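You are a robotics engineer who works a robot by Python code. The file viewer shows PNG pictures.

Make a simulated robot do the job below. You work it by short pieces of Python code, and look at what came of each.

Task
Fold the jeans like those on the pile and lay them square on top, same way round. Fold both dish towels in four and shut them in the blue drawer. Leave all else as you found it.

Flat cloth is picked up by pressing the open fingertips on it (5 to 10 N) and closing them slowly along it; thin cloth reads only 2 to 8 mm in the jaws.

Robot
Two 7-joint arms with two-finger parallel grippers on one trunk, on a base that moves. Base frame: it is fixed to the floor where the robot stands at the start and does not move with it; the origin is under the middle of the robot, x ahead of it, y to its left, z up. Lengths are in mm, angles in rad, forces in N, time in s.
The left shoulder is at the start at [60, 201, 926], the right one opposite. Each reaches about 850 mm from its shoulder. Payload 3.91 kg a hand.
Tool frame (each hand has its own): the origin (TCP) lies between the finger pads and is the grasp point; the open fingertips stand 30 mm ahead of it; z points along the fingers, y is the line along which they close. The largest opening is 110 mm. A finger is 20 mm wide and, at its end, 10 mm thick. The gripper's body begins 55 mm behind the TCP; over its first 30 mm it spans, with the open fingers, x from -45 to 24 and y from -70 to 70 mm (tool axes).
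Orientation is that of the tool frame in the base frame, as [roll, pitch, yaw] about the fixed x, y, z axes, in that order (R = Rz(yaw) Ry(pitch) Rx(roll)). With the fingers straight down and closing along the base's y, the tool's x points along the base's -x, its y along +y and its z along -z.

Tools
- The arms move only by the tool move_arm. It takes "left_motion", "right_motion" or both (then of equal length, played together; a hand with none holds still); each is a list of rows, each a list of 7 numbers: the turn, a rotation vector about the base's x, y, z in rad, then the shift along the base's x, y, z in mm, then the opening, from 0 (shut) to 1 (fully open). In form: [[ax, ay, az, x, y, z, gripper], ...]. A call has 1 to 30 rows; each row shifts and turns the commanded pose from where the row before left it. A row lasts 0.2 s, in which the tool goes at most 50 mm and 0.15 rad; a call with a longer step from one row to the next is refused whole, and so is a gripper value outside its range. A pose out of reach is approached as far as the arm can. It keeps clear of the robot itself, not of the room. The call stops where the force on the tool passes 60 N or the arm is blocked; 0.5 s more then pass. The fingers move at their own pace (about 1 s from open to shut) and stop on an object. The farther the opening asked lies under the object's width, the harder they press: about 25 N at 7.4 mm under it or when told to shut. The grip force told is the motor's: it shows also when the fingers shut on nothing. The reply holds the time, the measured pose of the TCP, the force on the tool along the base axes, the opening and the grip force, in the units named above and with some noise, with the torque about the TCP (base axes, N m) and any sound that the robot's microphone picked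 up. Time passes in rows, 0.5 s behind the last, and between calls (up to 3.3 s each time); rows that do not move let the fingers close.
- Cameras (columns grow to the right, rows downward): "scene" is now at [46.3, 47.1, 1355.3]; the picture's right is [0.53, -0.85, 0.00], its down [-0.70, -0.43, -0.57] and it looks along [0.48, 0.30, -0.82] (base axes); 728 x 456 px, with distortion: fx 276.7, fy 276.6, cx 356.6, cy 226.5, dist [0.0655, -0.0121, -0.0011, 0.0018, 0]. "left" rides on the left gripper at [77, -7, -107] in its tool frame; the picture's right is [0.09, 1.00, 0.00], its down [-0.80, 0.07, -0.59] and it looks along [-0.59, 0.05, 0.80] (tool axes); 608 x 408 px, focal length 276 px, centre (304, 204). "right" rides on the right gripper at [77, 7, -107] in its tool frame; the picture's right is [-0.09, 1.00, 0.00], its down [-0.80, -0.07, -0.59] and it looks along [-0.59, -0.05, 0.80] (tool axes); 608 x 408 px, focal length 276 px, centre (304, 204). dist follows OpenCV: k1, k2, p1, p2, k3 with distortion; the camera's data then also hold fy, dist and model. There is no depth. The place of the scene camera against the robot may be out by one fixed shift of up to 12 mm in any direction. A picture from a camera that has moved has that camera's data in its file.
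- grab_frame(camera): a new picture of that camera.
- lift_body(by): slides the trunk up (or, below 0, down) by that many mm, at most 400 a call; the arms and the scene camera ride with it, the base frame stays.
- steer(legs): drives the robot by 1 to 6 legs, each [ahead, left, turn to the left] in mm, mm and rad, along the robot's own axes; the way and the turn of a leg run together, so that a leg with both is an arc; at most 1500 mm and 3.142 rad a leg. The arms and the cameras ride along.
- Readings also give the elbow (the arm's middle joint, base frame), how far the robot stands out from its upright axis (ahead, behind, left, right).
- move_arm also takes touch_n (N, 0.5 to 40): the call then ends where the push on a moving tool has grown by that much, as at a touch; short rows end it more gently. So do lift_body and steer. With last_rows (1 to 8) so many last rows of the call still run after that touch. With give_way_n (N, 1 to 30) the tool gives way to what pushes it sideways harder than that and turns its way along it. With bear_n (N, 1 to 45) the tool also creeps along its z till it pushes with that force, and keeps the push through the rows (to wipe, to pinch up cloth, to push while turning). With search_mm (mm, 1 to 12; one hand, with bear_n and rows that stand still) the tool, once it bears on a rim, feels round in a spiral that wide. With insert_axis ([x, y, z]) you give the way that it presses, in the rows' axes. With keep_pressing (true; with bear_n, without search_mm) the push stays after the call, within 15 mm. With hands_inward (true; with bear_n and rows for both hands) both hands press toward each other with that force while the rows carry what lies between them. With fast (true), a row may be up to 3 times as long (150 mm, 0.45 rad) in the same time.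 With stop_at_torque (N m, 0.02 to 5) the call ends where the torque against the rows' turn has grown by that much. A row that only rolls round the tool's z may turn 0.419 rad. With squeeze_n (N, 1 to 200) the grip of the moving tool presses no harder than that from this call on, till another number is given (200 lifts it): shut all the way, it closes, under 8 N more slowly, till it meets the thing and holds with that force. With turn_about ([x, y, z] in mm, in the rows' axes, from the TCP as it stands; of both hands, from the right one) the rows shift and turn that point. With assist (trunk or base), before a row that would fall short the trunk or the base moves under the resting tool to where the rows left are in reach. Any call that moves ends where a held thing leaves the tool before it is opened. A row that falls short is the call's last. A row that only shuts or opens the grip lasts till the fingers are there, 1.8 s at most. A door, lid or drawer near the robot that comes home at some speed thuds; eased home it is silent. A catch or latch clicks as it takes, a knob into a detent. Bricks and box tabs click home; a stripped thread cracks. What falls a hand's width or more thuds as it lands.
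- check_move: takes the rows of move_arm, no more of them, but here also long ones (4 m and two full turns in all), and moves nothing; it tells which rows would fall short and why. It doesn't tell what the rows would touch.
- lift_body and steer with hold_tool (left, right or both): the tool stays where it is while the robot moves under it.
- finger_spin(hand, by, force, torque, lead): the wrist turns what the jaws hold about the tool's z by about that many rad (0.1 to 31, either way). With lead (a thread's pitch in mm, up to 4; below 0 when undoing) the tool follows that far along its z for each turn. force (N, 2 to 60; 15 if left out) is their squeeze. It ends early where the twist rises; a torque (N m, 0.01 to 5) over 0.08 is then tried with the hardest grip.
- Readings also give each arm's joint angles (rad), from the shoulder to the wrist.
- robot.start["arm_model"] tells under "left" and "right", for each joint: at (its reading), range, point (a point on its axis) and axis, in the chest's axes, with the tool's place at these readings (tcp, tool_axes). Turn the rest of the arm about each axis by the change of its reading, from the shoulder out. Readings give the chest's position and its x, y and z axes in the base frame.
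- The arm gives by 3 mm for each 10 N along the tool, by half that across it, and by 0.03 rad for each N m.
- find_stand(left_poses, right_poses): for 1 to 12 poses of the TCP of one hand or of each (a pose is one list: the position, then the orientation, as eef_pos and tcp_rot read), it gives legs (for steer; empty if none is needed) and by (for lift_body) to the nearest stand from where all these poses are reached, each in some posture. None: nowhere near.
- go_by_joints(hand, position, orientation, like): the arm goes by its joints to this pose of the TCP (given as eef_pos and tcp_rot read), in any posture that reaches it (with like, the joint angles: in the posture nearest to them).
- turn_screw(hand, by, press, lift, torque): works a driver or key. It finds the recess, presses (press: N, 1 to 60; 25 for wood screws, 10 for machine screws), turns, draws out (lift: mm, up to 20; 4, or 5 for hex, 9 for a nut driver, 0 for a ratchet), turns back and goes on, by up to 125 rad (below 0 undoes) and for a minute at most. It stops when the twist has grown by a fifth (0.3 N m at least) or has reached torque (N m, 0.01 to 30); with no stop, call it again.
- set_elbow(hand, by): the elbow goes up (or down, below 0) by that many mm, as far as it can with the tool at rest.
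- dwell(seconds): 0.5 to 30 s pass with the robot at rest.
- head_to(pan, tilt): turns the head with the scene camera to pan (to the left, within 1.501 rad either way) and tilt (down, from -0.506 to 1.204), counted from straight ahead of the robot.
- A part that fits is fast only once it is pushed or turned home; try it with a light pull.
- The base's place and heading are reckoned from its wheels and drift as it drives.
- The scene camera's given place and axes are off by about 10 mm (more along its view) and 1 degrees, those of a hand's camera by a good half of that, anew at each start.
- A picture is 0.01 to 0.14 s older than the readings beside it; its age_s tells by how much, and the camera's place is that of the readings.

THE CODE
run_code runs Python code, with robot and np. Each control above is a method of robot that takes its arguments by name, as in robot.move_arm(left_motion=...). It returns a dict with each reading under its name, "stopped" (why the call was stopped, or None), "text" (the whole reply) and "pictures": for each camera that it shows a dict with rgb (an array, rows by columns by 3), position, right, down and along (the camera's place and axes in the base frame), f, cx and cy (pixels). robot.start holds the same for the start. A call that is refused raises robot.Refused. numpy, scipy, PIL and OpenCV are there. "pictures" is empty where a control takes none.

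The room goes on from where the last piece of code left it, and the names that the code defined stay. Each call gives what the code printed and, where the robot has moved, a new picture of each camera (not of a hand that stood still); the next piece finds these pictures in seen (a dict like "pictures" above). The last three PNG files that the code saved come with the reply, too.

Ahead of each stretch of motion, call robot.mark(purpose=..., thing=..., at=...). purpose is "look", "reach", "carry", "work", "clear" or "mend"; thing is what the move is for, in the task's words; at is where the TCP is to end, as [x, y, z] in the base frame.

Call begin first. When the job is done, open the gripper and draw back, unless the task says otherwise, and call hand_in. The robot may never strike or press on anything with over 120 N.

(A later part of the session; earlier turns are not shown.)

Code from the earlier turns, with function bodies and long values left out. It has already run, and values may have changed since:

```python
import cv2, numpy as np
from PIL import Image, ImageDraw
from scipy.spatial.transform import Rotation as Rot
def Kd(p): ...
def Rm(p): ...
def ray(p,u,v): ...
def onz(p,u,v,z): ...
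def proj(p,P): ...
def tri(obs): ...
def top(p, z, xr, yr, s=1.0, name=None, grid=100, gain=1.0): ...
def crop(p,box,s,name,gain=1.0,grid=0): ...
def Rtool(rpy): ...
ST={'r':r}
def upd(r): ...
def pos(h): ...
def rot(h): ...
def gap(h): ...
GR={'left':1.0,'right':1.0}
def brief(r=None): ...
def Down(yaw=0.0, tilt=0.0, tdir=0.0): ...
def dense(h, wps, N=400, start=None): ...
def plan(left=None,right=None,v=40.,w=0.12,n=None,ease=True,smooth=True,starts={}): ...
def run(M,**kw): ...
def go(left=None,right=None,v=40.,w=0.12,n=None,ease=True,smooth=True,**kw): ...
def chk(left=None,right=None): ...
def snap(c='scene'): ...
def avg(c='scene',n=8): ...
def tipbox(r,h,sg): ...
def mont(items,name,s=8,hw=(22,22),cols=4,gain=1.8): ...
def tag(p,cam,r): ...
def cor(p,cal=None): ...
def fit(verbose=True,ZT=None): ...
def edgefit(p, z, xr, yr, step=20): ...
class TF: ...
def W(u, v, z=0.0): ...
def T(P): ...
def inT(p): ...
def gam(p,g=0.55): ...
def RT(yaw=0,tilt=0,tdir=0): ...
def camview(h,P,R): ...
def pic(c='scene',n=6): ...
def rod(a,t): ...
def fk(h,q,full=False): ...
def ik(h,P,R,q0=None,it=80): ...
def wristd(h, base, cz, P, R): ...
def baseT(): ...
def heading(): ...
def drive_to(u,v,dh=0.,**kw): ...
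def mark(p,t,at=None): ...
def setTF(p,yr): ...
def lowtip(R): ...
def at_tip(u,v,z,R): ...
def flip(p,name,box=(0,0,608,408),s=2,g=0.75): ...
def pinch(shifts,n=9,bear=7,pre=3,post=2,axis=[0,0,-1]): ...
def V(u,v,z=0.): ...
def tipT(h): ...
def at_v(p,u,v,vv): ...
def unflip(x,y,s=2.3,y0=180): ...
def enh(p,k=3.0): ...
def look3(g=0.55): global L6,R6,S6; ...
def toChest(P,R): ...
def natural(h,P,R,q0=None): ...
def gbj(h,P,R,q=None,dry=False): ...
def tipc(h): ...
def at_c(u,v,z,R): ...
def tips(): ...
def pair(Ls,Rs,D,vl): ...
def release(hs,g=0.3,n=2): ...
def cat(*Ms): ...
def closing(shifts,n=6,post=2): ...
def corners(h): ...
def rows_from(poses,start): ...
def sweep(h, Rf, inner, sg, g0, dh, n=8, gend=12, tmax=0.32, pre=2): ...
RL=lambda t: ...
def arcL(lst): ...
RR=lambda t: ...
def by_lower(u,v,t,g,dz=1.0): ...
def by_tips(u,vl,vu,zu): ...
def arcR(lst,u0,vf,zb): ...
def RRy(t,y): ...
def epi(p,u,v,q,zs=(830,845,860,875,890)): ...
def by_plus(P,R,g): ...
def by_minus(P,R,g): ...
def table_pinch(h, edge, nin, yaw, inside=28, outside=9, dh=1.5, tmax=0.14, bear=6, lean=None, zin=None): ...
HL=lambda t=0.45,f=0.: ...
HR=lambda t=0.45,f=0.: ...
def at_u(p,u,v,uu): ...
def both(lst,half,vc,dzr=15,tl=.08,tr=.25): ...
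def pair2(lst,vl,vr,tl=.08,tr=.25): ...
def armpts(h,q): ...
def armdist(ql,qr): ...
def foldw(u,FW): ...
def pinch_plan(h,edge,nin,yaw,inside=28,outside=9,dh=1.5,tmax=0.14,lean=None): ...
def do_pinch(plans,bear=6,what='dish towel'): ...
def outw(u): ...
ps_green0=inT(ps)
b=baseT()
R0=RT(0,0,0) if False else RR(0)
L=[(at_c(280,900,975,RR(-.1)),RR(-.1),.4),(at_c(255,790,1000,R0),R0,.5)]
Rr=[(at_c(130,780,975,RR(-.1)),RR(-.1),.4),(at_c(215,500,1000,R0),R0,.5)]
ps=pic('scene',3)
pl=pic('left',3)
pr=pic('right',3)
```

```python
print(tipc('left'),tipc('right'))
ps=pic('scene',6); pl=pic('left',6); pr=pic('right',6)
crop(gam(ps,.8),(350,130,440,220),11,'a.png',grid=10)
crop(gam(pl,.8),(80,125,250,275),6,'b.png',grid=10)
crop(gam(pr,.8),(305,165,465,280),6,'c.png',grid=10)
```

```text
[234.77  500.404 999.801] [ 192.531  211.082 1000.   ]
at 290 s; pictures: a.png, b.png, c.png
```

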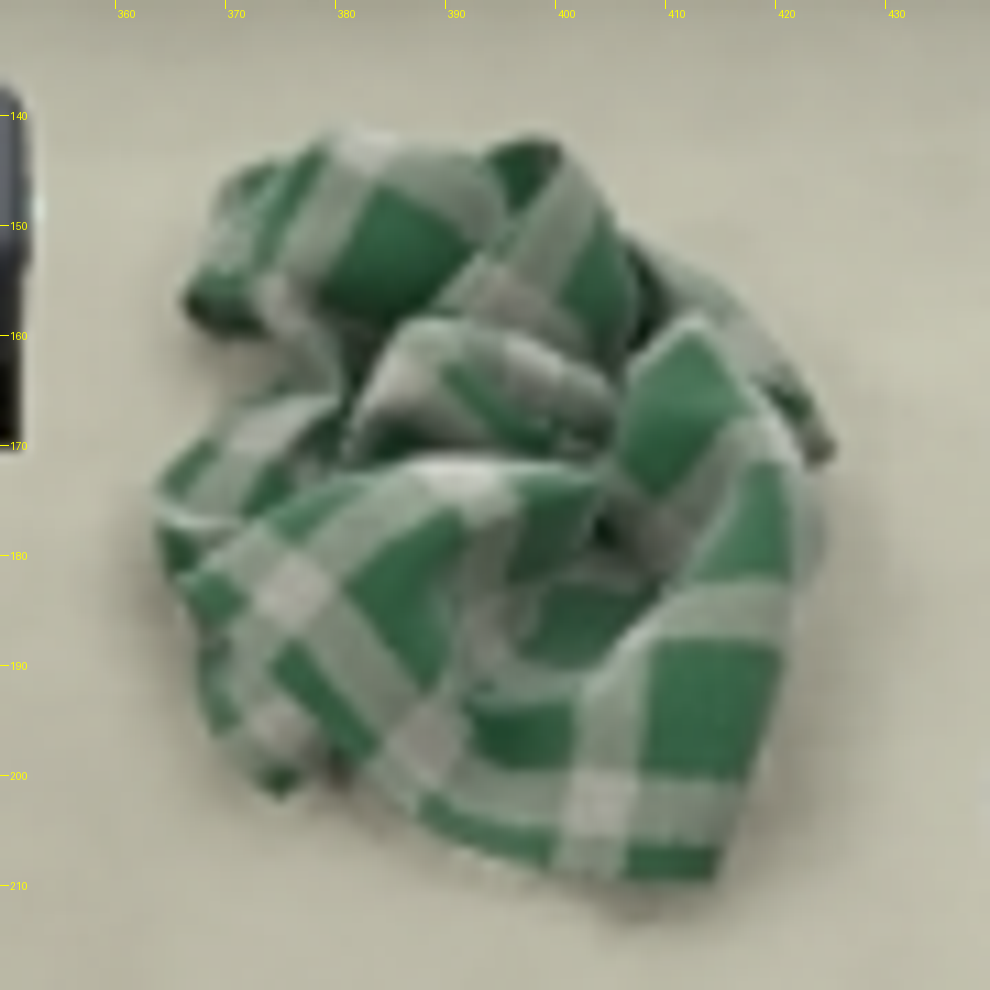

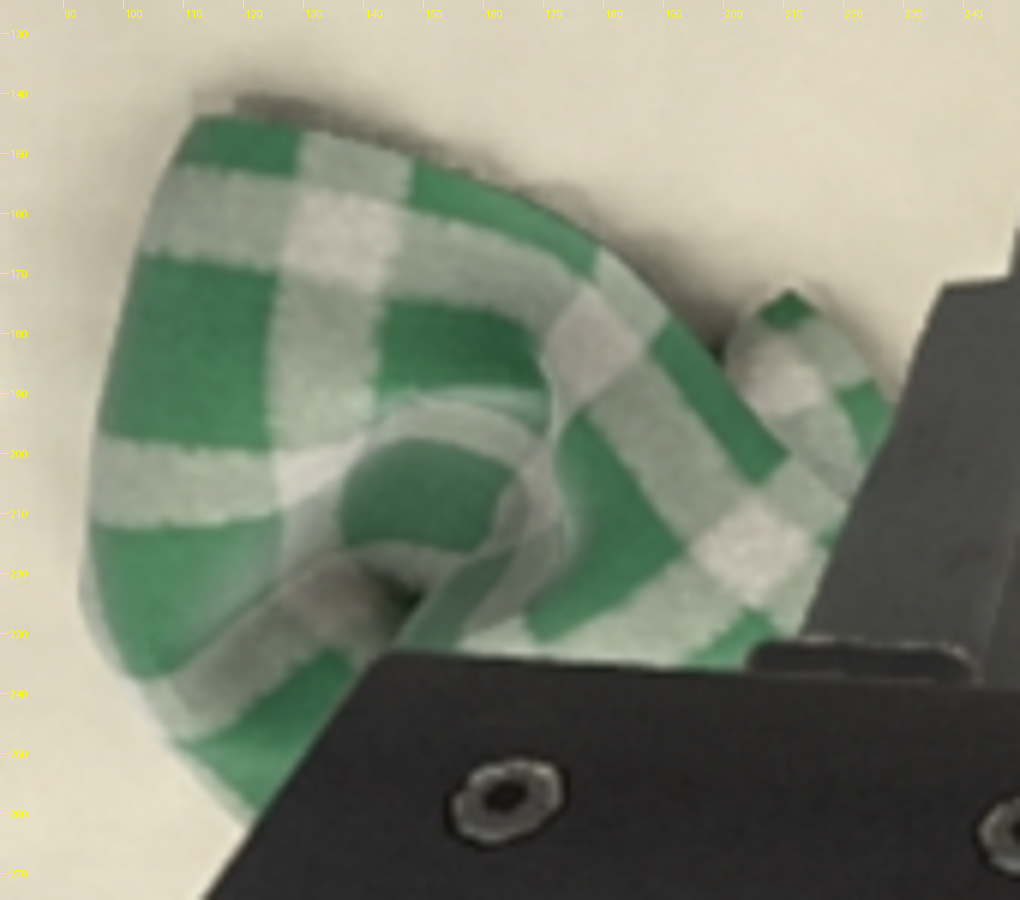

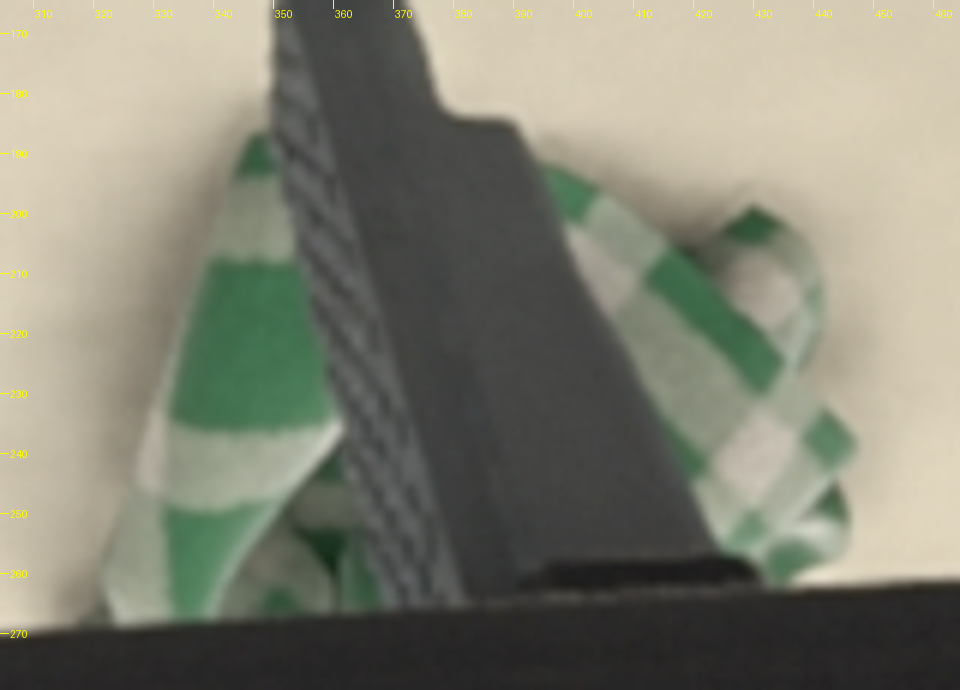

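```python
S0=ps_green0; S=inT(ps); PL=inT(pl); PR=inT(pr)
def t_(n,l):
    print(n,tri(l))
t_('A',[(S,365.7,182.2),(PR,447.5,238.5)])
t_('A0',[(S,365.7,182.2),(S0,460.8,187.3),(PR,447.5,238.5)])
t_('Across',[(S,376,183.5),(PL,205.5,216),(PR,431.5,239)])
t_('B',[(S,375,202),(PL,211,172.3),(PR,430,198.7)])
t_('Bcross',[(S,375,195.3),(PL,210,187.5),(PR,431,212.5)])
t_('C',[(S,414.3,209.4),(PL,112.3,144)])
t_('cross2',[(S,388.5,197),(PL,178.5,182),(PR,404,208)])
t_('cross3',[(S,404,203),(PL,136.5,163.5)])
t_('e1',[(S,374,189),(PL,211,201),(PR,435,225)])
t_('e2',[(S,383,199.5),(PL,191,178),(PR,416,206)])
t_('e3',[(S,387.5,204),(PL,180,166),(PR,405,197.5)])
t_('D',[(S,364,174.5),(S0,456,178)])
t_('E',[(S,425,170.5),(PR,318,266)])
```

```text
A (array([411.958, 402.278, 841.78 ]), [1.917006360593554, 1.9170063605936534])
A0 (array([412.094, 402.179, 842.283]), [1.4662956178260693, 0.9082109531196092, 2.3706096937550383])
Across (array([396.718, 371.844, 854.41 ]), [0.43979995620960644, 0.9825192798290272, 1.0936948130543676])
B (array([351.801, 374.674, 819.642]), [0.531201980250199, 0.5538905549886902, 0.06130593577472344])
Bcross (array([367.964, 374.666, 831.4  ]), [1.0248696470227265, 0.3825682299262837, 0.7468853759141851])
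C (array([320.808, 257.948, 820.661]), [0.9891863324947378, 0.9891863324947603])
cross2 (array([358.662, 335.422, 833.148]), [2.3509358900492674, 2.2977233833325212, 3.6791543479184496])
cross3 (array([338.767, 287.958, 831.088]), [0.3038796280050643, 0.303879628005152])
e1 (array([381.028, 377.877, 844.129]), [1.9379904320988959, 0.5790191971750628, 1.403137802186231])
e2 (array([354.085, 351.646, 830.741]), [1.5395913683341533, 1.171513392780178, 0.6617879049554795])
e3 (array([342.246, 337.599, 823.846]), [1.398798335531904, 0.436062216410121, 1.030673359027304])
D (array([456.02 , 406.261, 836.871]), [1.7513671329435543, 1.7513671329434801])
E (array([458.985, 211.033, 841.098]), [5.15416258210681, 5.154162582106551])
at 290 s; pictures: none, as the robot has not moved
```

```python
def RG(yaw,t=0.,tdir=0.,f=0.): return Rot.from_euler('z',TF.a)*Rot.from_euler('y',-f)*Down(yaw,t,tdir)
d=np.deg2rad
Ra=RG(d(92),.2,d(-90),.12); Rb=RG(d(185),.4,d(-90),.25)
Rw=[(at_c(290,290,975,Ra),Ra,.45),(at_c(385,412,915,Rb),Rb,.42)]
La=RG(d(-50),.22,d(-90),.05); Lb=RG(d(-100),.45,d(-100),.1)
Lw=[(at_c(285,560,945,La),La,.45),(at_c(335,575,878,Lb),Lb,.45)]
chk(Lw,Rw)
M=plan(left=Lw,right=Rw,v=40,w=.135); print(len(M['left_motion']))
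```

```text
every row is in reach
28
at 290 s; pictures: scene
```

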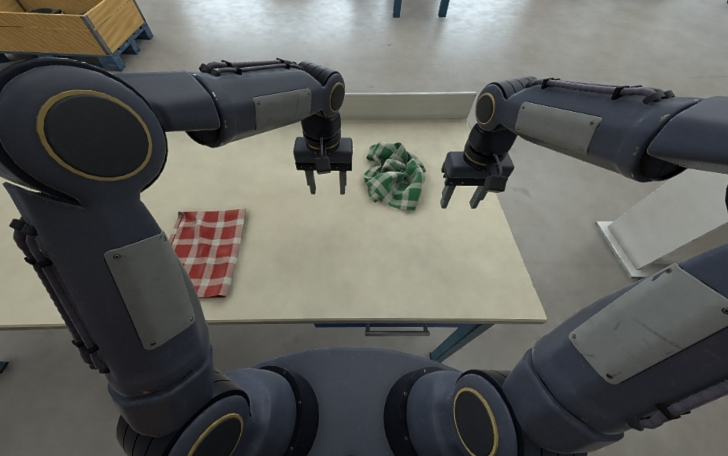

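```python
mark('reach','green dish towel',Rw[-1][0])
run(M); GR['left']=.45; GR['right']=.42; brief()
pl=pic('left',5); pr=pic('right',5); ps=pic('scene',3)
flip(pl,'a.png',(150,120,460,360),3.3,.8)
crop(gam(pr,.8),(150,0,460,270),3.3,'b.png',grid=20)
```

```text
t 296.9 stopped: None | base [191.5, 478.7, -0.057] chest z 1043.8
  left [785.8, 590.6, 905.1] [3.037, 0.435, 1.306] F [-0.6, -0.4, -0.8] gap 50.1 g 0.0 elb [526.0, 803.0, 1215.0]
  right [822.0, 424.9, 941.9] [2.719, -0.211, 0.035] F [-0.1, 0.3, -0.3] gap 47.4 g 0.1 elb [541.0, 314.0, 1193.0]
  >> left joints allow a turn about the tool's z of [1.745, -5.236]
  >> right joints allow a turn about the tool's z of [5.585, -0.524]
at 297 s; pictures: scene, right, left, a.png, b.png
```

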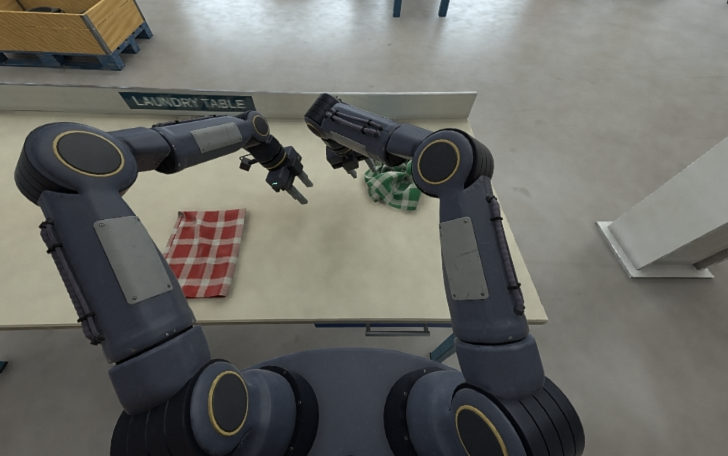

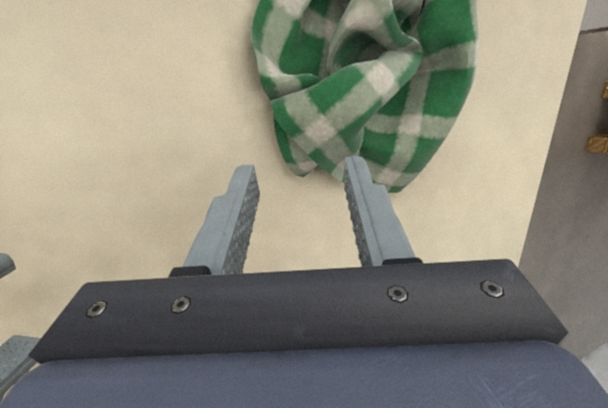

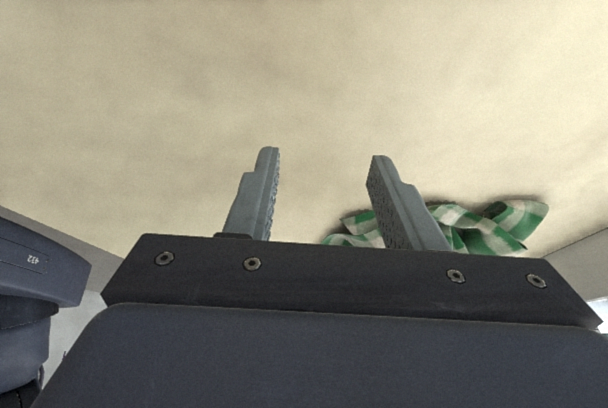

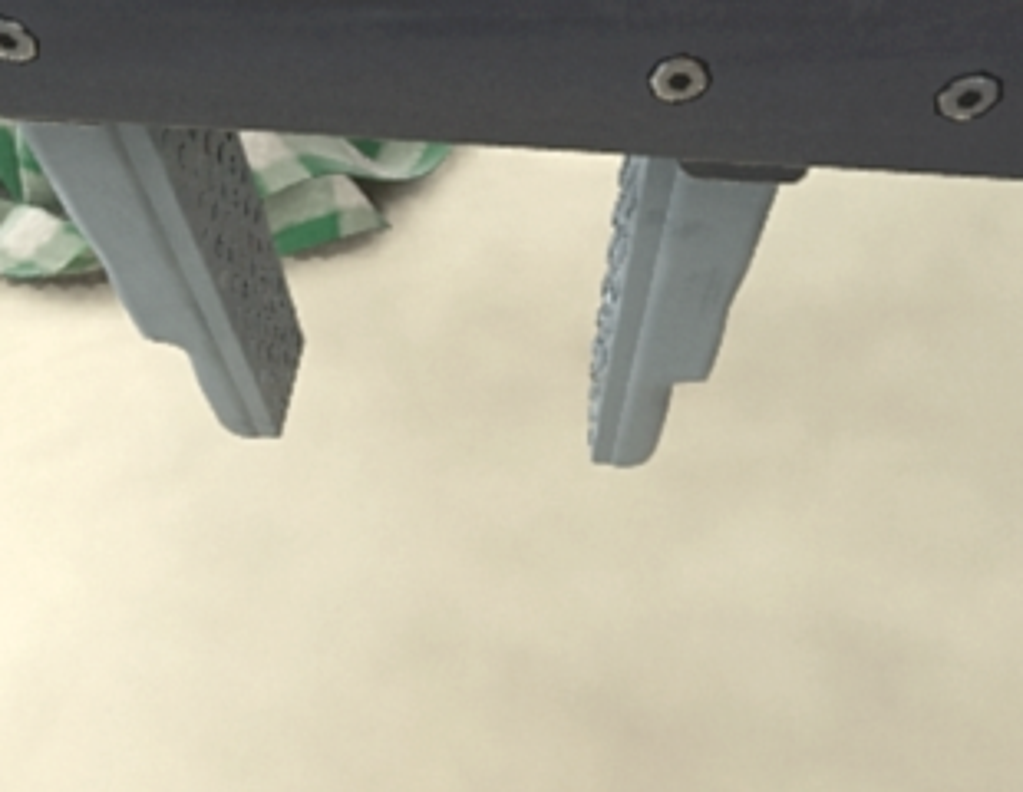

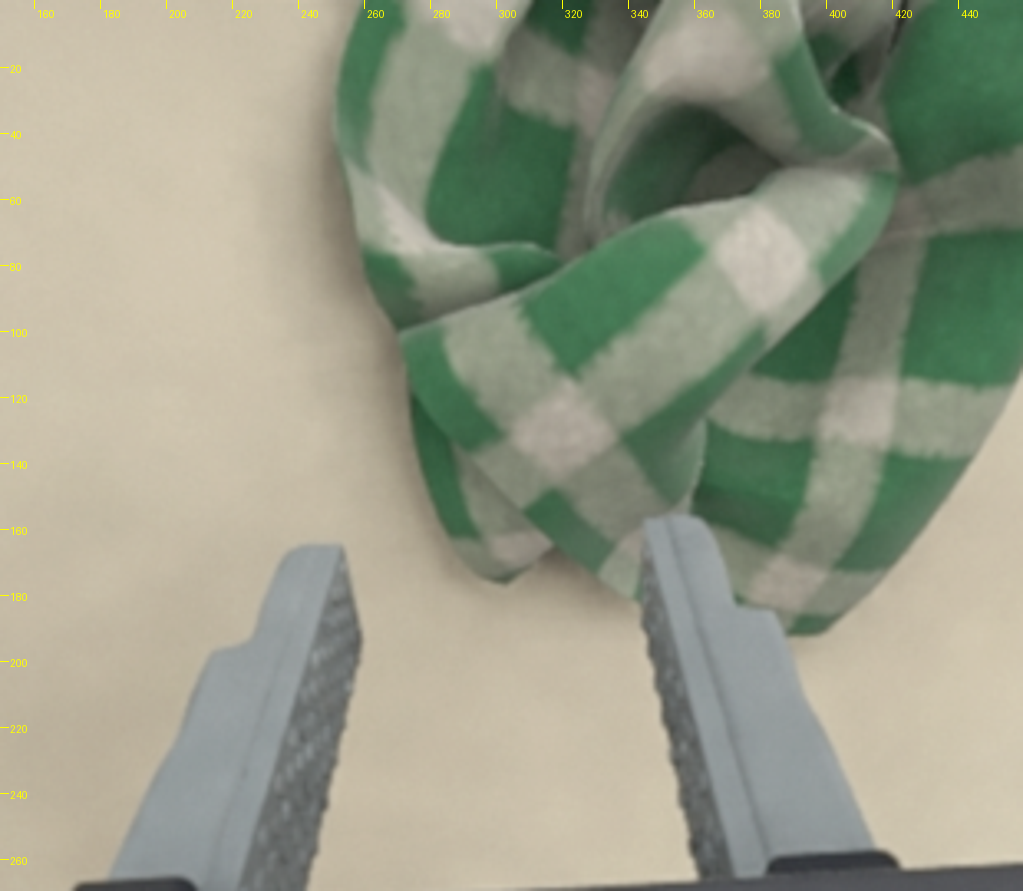

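```python
PL2=inT(pl); PR2=inT(pr)
t_('A',[(S,365.7,182.2),(PR,447.5,238.5),(PR2,270.5,100)])
t_('Across',[(S,376,183.5),(PL,205.5,216),(PR,431.5,239),(PR2,319,130)])
t_('far edge stripe0',[(S,369,180.2),(PR2,283,97)])
t_('far edge stripe1',[(S,372.5,177.5),(PR2,305,89)])
t_('cross far',[(S,391.5,173.5),(PR2,381,79)])
t_('B',[(S,375,202),(PL,211,172.3),(PR,430,198.7),(PR2,301,177)])
print('corner in left view',onz(PL2,339.7,218.5,820),onz(PL2,339.7,218.5,826))
crop(gam(pl,.7),(310,185,560,262),4.5,'a.png',grid=10)
crop(gam(pr,.7),(240,40,380,190),7,'b.png',grid=10)
top(inT(gam(pr,.7)),835,(300,520),(230,450),4,'c.png',20)
```

```text
A (array([419.58 , 401.958, 836.202]), [0.3762804251353358, 5.3066051143691695, 4.970344137840673])
Across (array([397.287, 370.98 , 854.495]), [0.5543877634849734, 1.0188912214752155, 1.9489658550798827, 2.8116718041886246])
far edge stripe0 (array([423.914, 390.604, 841.582]), [0.8589806639103615, 0.8589806639103196])
far edge stripe1 (array([427.391, 378.337, 851.222]), [2.693380674725361, 2.693380674725373])
cross far (array([429.163, 321.602, 865.962]), [1.3769226284261347, 1.3769226284260814])
B (array([352.023, 374.399, 819.541]), [0.2902362803686388, 0.7989155345169894, 0.3672133438584073, 0.850257247331562])
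corner in left view [353.961 370.625 820.   ] [353.002 383.78  826.   ]
at 297 s; pictures: a.png, b.png, c.png
```

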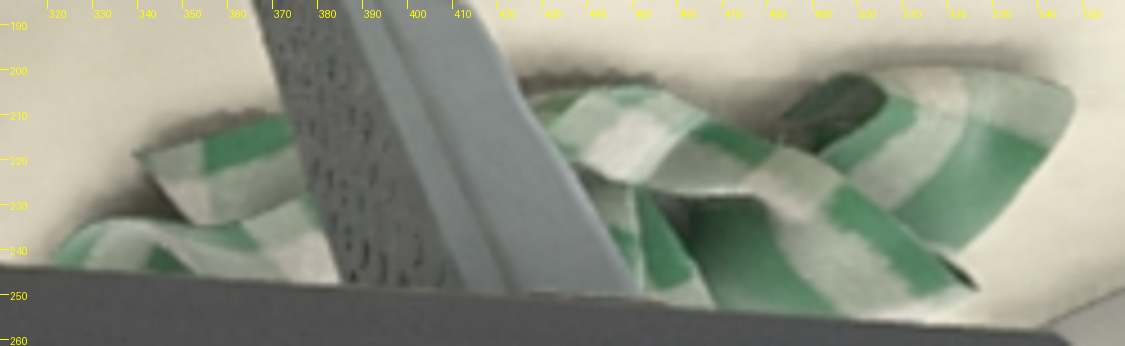

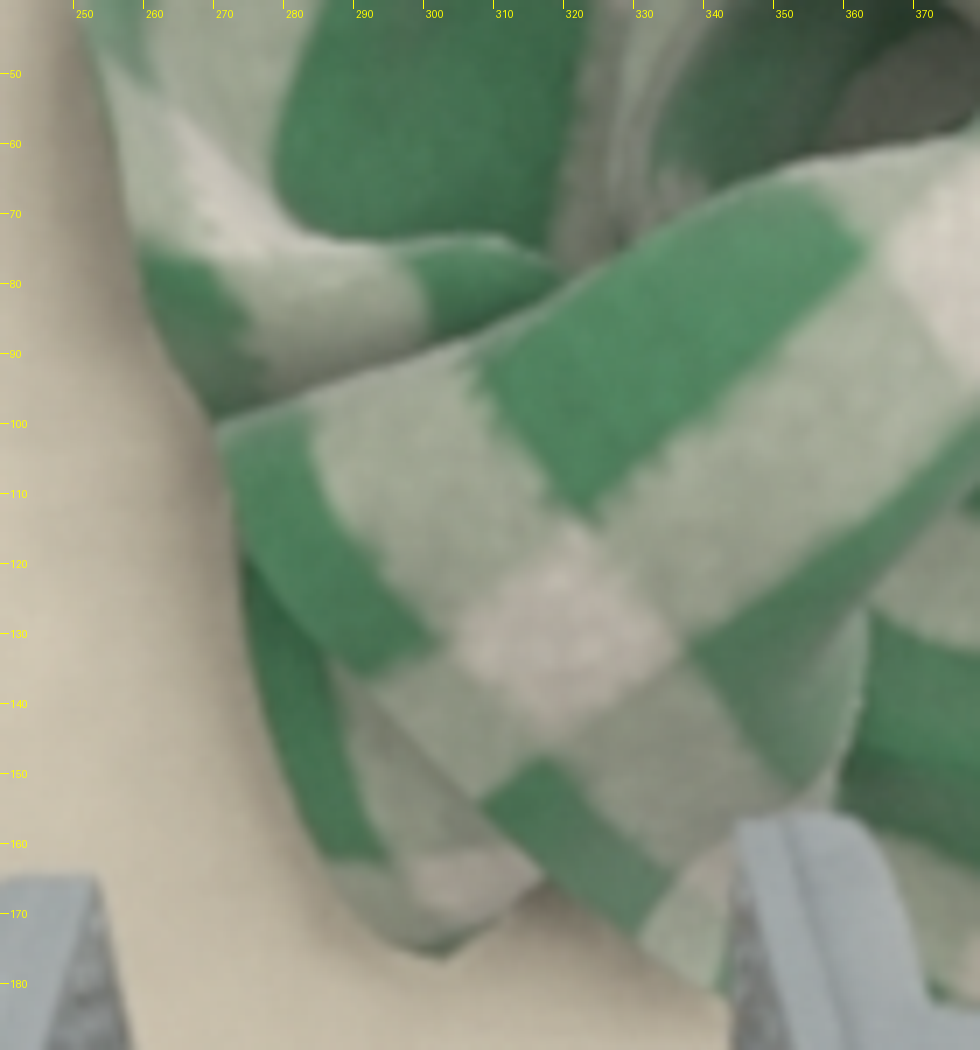

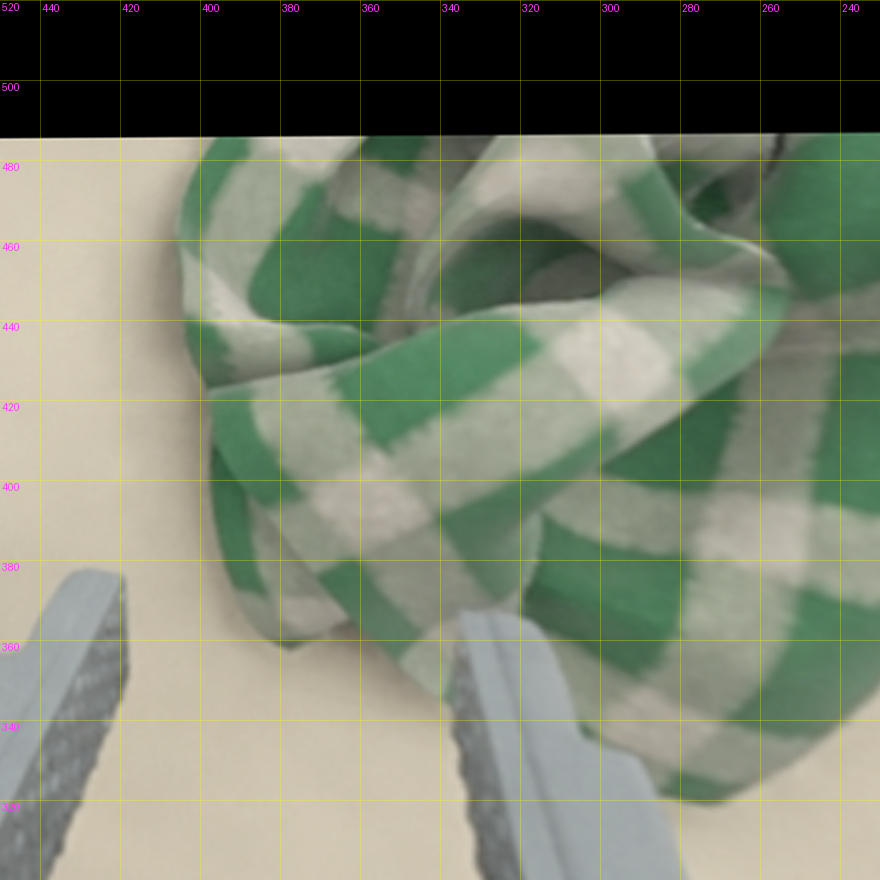

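```python
t_('Bsq',[(S,375,199.2),(PL,210,179.3),(PR,429,206),(PR2,302,172)])
t_('Bsq r',[(PL,215,176.3),(PR,434,203)])
t_('Bsq l',[(PL,206,177),(PR,424,203)])
t_('stripe end',[(PL,224.5,187.5),(PL2,354.5,214),(PR2,285.5,162)])
t_('stripe end in',[(PL,218.5,190),(PL2,355.5,222.5),(PR2,295,162.5)])
t_('A-edge stripe1 far',[(PR2,291.5,137),(PR,441.5,232),(S,370,186.3)])
t_('A-edge stripe1 near',[(PR2,308,154),(PR,435,225),(PL,211,201)])
t_('A-edge stripe2',[(PR2,330.5,173),(PR,416,206),(PL,191,178)])
pB=pinch_plan('left',(363,385),(0.65,-0.76),d(-139.5),inside=15,outside=12,dh=2,lean=(0.15,d(40)))
print(T(pB['P']),pB['g'])
chk([(pB['P']+[0,0,40],pB['R'],pB['g']),(pB['P'],pB['R'],pB['g'])],[(at_c(330,300,960,HR(.3,.2)),RG(d(135),.1,d(90),.2),.4),(at_c(270,190,990,HR(.8,.1)),HR(.8,.1),.4)])
```

```text
Bsq (array([359.315, 373.881, 824.89 ]), [0.43093367042573155, 0.4492880893722294, 1.426582932706178, 0.754629043572549])
Bsq r (array([356.7  , 380.209, 822.175]), [1.0054336753106206, 1.0054336753106694])
Bsq l (array([358.884, 367.678, 819.663]), [0.21131993649887848, 0.2113199364987343])
stripe end (array([370.998, 390.501, 824.896]), [1.738073079180006, 0.287097592014184, 1.825737888397105])
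stripe end in (array([370.986, 384.502, 833.186]), [2.013620023747329, 0.8285227998046686, 1.5906433021058055])
A-edge stripe1 far (array([394.167, 388.676, 844.434]), [1.2535833083567856, 0.9814069765316218, 0.8231790091826255])
A-edge stripe1 near (array([379.191, 377.002, 845.177]), [1.762326915934541, 0.7655931928081416, 1.677547897887191])
A-edge stripe2 (array([354.111, 351.285, 832.296]), [2.079513905629129, 1.161975460287952, 1.377216131538026])
[359.52  382.188 852.365] 0.24545454545454545
left hand would fall short: row 1 (row 1: the arm would meet the other arm; short by 14.0 mm and 0.052 rad; the last pose is in reach with the trunk moved by -200.0 mm; with assist the robot looks for a place from which the rows are in reach)
at 297 s; pictures: scene
```

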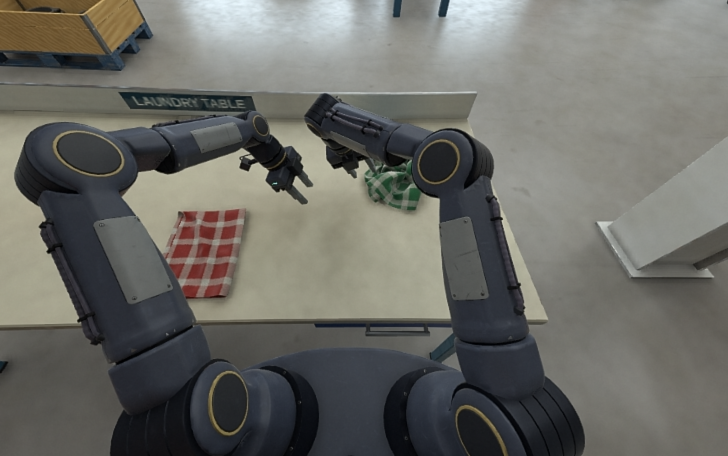

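```python
pB=pinch_plan('left',(363,385),(0.65,-0.76),d(-139.5),inside=14,outside=13,dh=2,lean=(0.12,d(40)))
Lm=RG(d(-115),.3,d(-100),.1); Lm2=RG(d(-132),.1,d(-60),.1)
Lw=[(at_c(340,535,882,Lm),Lm,.4),(at_c(354,440,880,Lm2),Lm2,.3),(pB['P']+[0,0,36],pB['R'],pB['g'])]
r1=RG(d(150),.05,d(-90),.22); r2=RG(d(112),.4,d(90),.15); r3=HR(.75,.1)
Rw=[(at_c(340,300,950,r1),r1,.42),(at_c(290,205,975,r2),r2,.42),(at_c(270,190,975,r3),r3,.42)]
chk(Lw,Rw); chk([(pB['P'],pB['R'],pB['g'])],[Rw[-1]])
M=plan(left=Lw,right=Rw,v=40,w=.135); print(len(M['left_motion']))
print(robot.check_move(**M)['text'])
```

```text
every row is in reach
every row is in reach
18
every row is in reach
at 297 s; pictures: scene
```

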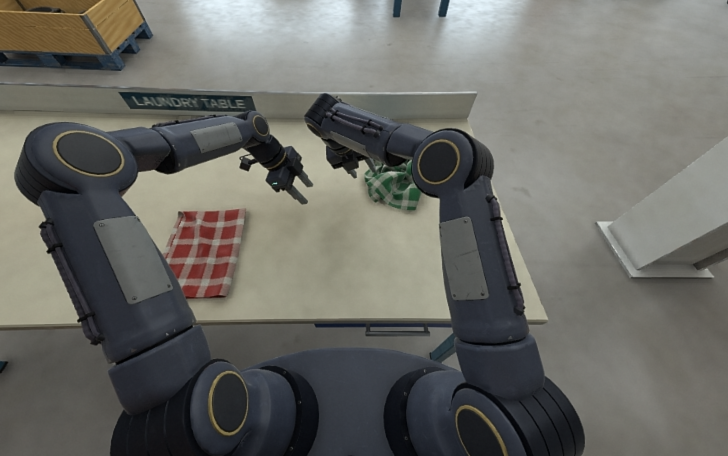

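```python
mark('reach','green dish towel',pB['P']+[0,0,36])
go(left=Lw,right=Rw,v=40,w=.135); brief(); print(corners('left'))
pl=pic('left',4); pr=pic('right',3)
PL3=inT(pl); q=gam(pl,.75); im=q['rgb'].copy()
I=crop(q,(200,20,440,240),4,'a.png'); D=ImageDraw.Draw(I)
for s in (1,-1):
    pts=[T(pB['P']+pB['R'].apply([x,s*(pB['g']*55+y),30]))+[0,0,4] for x,y in ((-10,0),(10,0),(10,10),(-10,10),(-10,0))]
    uv=proj(PL3,np.array(pts)); D.line([((a+.5-200)*4,(b+.5-20)*4) for a,b in uv],fill=(255,0,255),width=2)
I.save('a.png')
```

```text
t 301.5 stopped: None | base [191.5, 478.7, -0.057] chest z 1044.5
  left [801.2, 387.4, 888.5] [3.086, -0.124, 0.663] F [-0.7, -0.3, -1.0] gap 27.0 g 0.2 elb [559.0, 592.0, 1184.0]
  right [699.7, 177.4, 997.2] [-3.002, 0.745, -1.522] F [-0.1, 0.2, 0.8] gap 47.4 g 0.1 elb [378.0, 40.0, 1245.0]
  >> left joints allow a turn about the tool's z of [1.396, -5.061]
  >> right joints allow a turn about the tool's z of [5.236, -1.745]
{'+': [array([364.4, 369. , 858.3]), array([379.5, 382. , 860.8]), array([370.9, 361.4, 858.8]), array([385.9, 374.3, 861.3])], '-': [array([347. , 389.6, 856.8]), array([362. , 402.5, 859.3]), array([340.5, 397.2, 856.2]), array([355.6, 410.1, 858.7])]}
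at 302 s; pictures: scene, right, left, a.png
```

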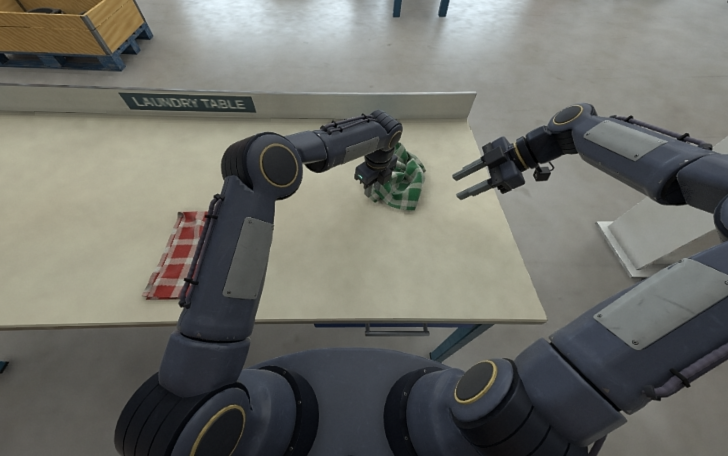

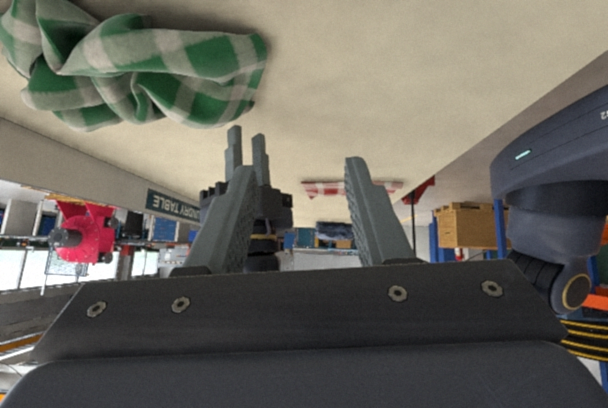

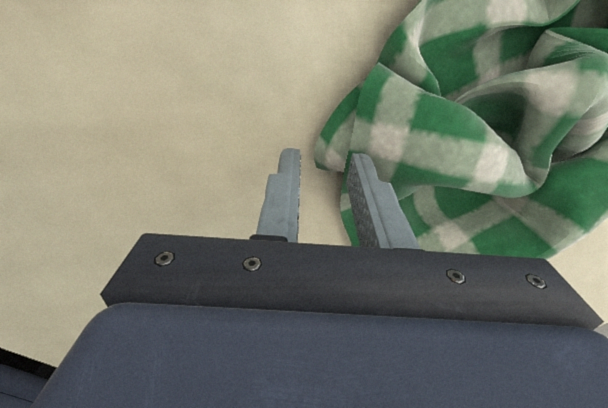

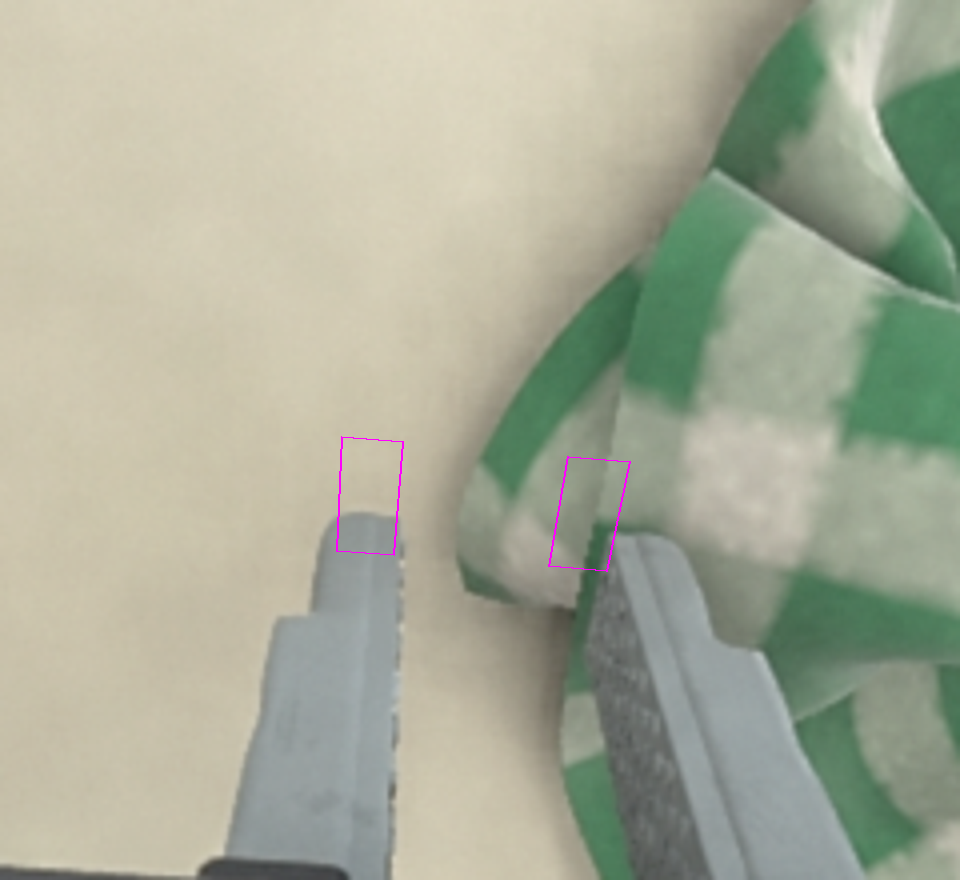

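```python
do_pinch({'left':pB},bear=6,what='green dish towel')
pl=pic('left',3)
crop(gam(pl,.75),(200,20,440,240),4,'a.png')
```

```text
left tip [371.433 375.378 823.625] gap 0.5 g 0.0 F [-1.3, 1.3, 6.9]
right tip [269.809 190.35  975.462] gap 47.4 g 0.2 F [-0.2, -0.2, 0.6]
at 305 s; pictures: scene, left, a.png
```

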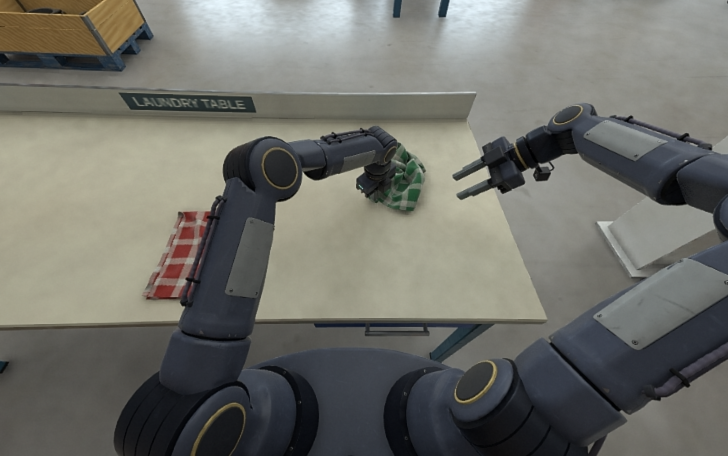

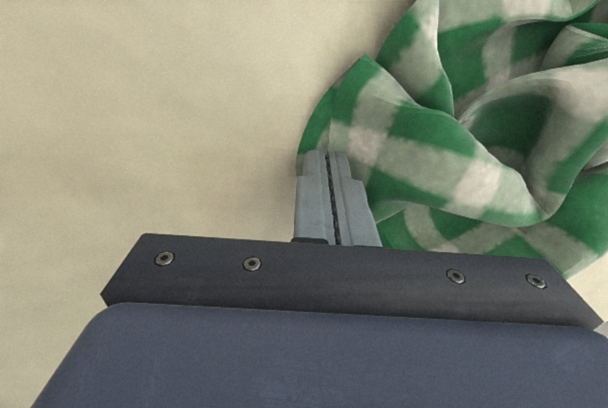

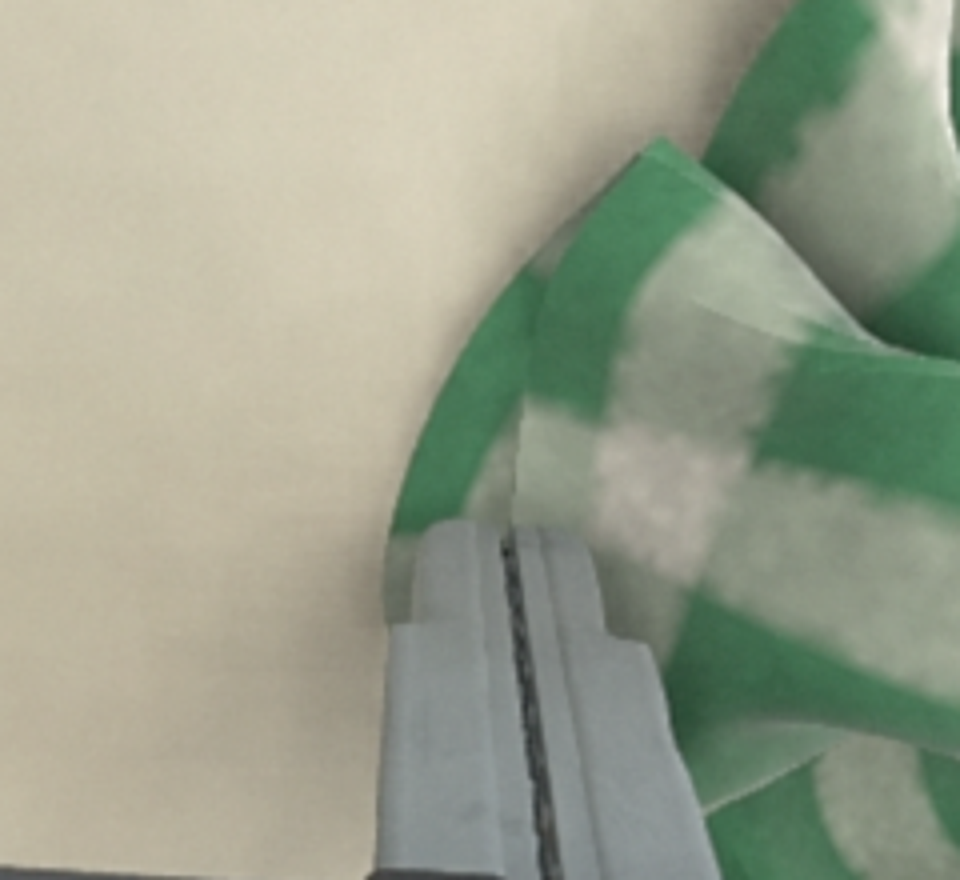

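```python
nin=np.array([.65,-.76]); 
R=RG(d(-139.5))
mark('mend','green dish towel',W(358,391,862))
c=np.array([372,374.4])-nin*(15+14)
wp=[(at_c(370.5,376.5,829,rot('left')),rot('left'),0.03),(at_c(c[0],c[1],833,R),R,30/110)]
chk(wp)
go(left=wp,v=8); print(corners('left'))
pl=pic('left',4)
crop(gam(pl,.75),(200,20,440,240),4,'a.png',grid=20)
```

```text
every row is in reach
{'+': [array([354.6, 378.3, 829.9]), array([369.8, 391.3, 829.8]), array([361.1, 370.7, 829.9]), array([376.3, 383.7, 829.8])], '-': [array([335. , 401.3, 830.2]), array([350.3, 414.3, 830.1]), array([328.5, 408.9, 830.2]), array([343.8, 421.9, 830.1])]}
at 307 s; pictures: scene, left, a.png
```

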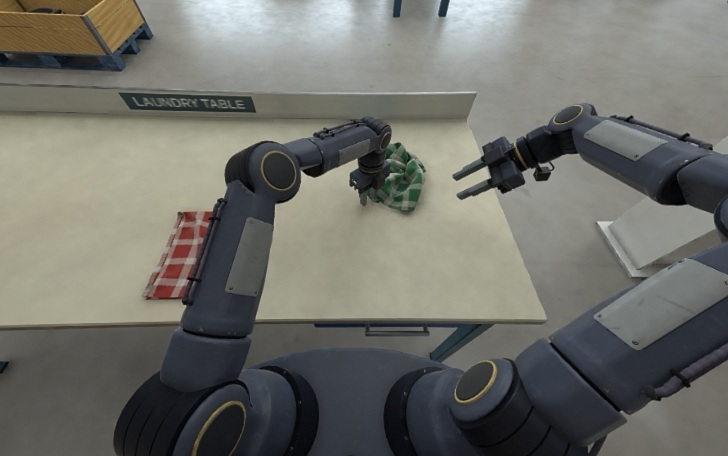

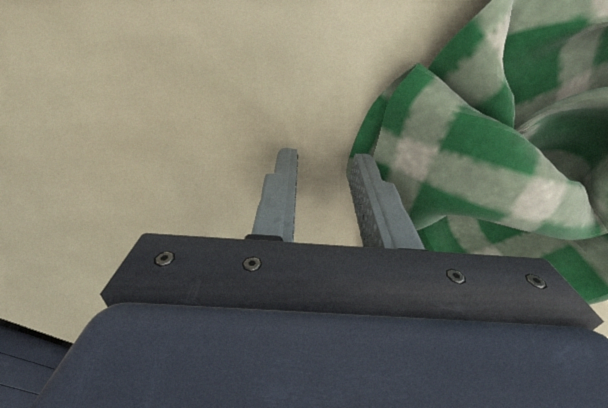

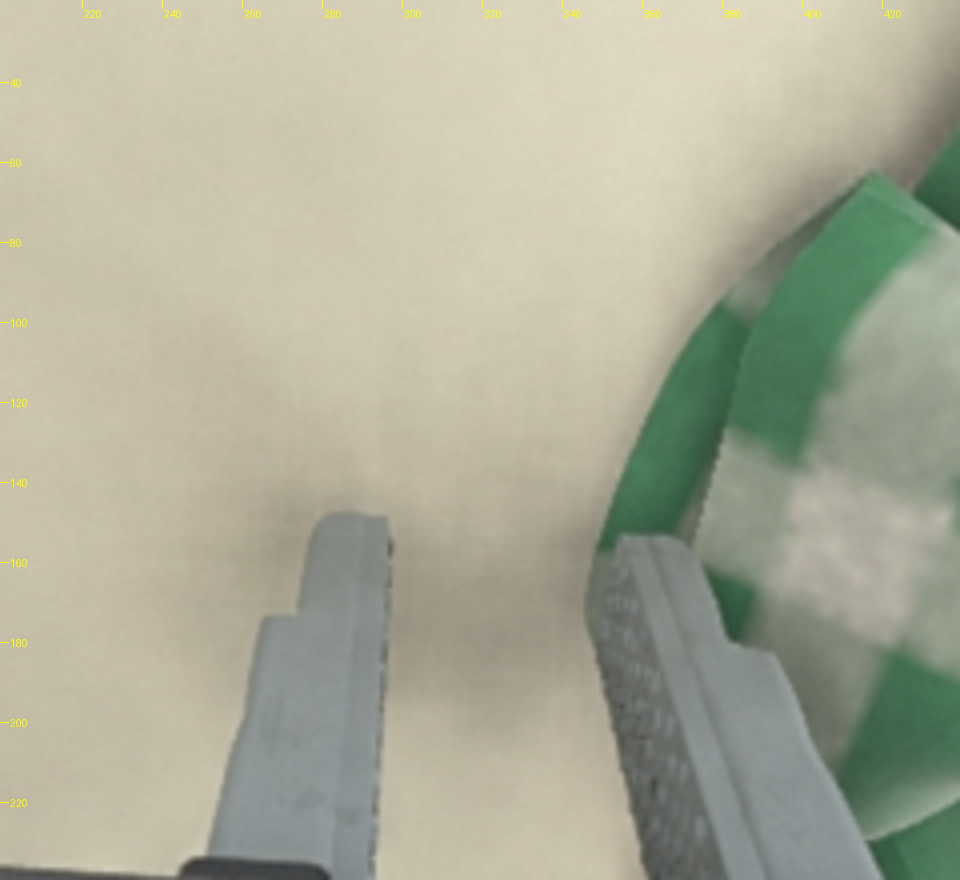

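```python
PL4=inT(pl)
print([onz(PL4,x,y,822).round(1) for x,y in ((346,170),(349,157),(360,128),(381,94))])
pB=pinch_plan('left',(361.5,385.5),(0.65,-0.76),d(-139.5),inside=20,outside=10,dh=2)
mark('mend','green dish towel',pB['P']+[0,0,5])
go(left=[(pos('left')+[0,0,-1.5]+0.4*(pB['P']-pos('left'))*[1,1,0],pB['R'],pB['g']),(pB['P']+[0,0,5],pB['R'],pB['g'])],v=6); print(corners('left'),ST['r']['left_ft_force'])
pl=pic('left',4)
crop(gam(pl,.75),(200,20,440,240),4,'a.png',grid=20)
```

```text
[array([356., 380., 822.]), array([362.9, 385.5, 822. ]), array([378.3, 395.1, 822. ]), array([397. , 401.9, 822. ])]
{'+': [array([366.7, 364.1, 826.6]), array([382. , 377. , 826.5]), array([373.2, 356.4, 827.1]), array([388.4, 369.4, 827. ])], '-': [array([347.2, 387. , 825.1]), array([362.5, 399.9, 825.1]), array([340.8, 394.6, 824.6]), array([356. , 407.5, 824.6])]} [-0.5, -0.5, -0.6]
at 308 s; pictures: scene, left, a.png
```

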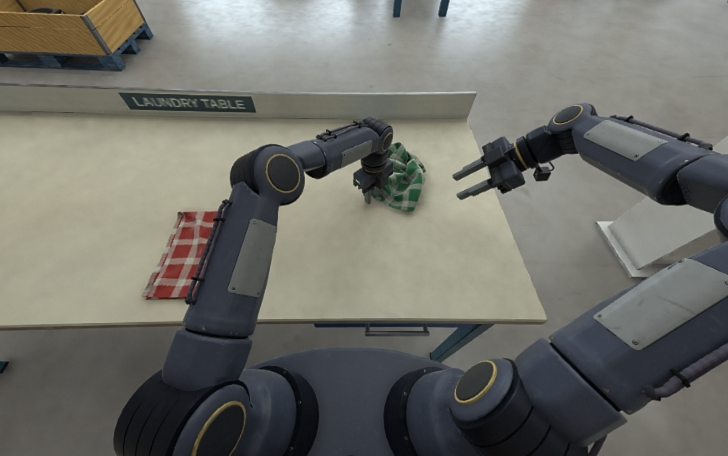

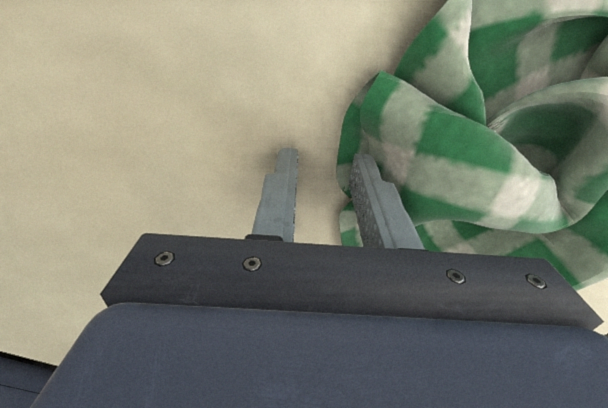

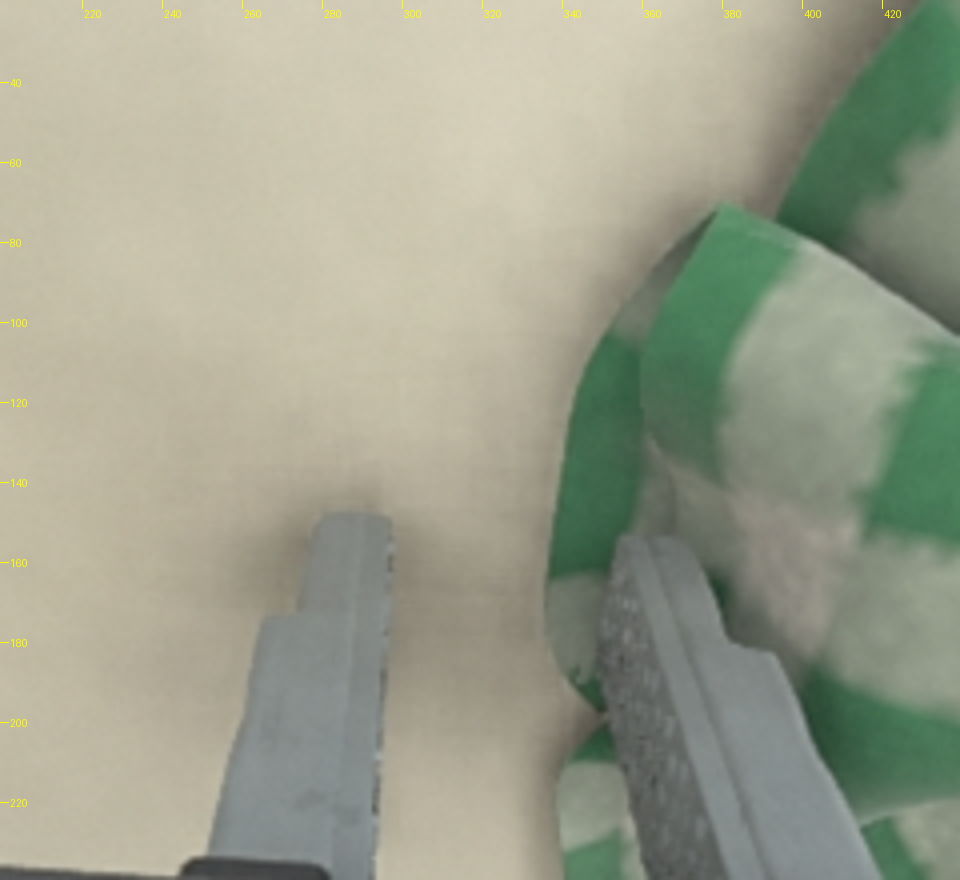

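```python
pB=pinch_plan('left',(361.5,385.5),(0.65,-0.76),d(-139.5),inside=21.5,outside=8.5,dh=2.2,tmax=.17)
mark('work','green dish towel',pB['P'])
go(left=[(pB['P']+[0,0,1],pB['R'],pB['g'])],v=8)
run({'left_motion':pB['rows']()},bear_n=6,insert_axis=[0,0,-1]); tips(); print(corners('left'))
pl=pic('left',4)
crop(gam(pl,.75),(200,20,440,240),4,'a.png',grid=20)
```

```text
left tip [374.387 370.443 821.663] gap 0.0 g 18.8 F [-1.6, 0.1, 5.2]
right tip [269.814 190.25  975.462] gap 47.4 g 0.1 F [-0.3, -0.2, 0.6]
{'+': [array([366.8, 363.9, 821.6]), array([382. , 377. , 821.7]), array([373.2, 356.4, 823.2]), array([388.4, 369.4, 823.3])], '-': [array([366.8, 363.9, 821.6]), array([382. , 377. , 821.7]), array([360.4, 371.4, 820.1]), array([375.6, 384.5, 820.2])]}
at 311 s; pictures: scene, left, a.png
```

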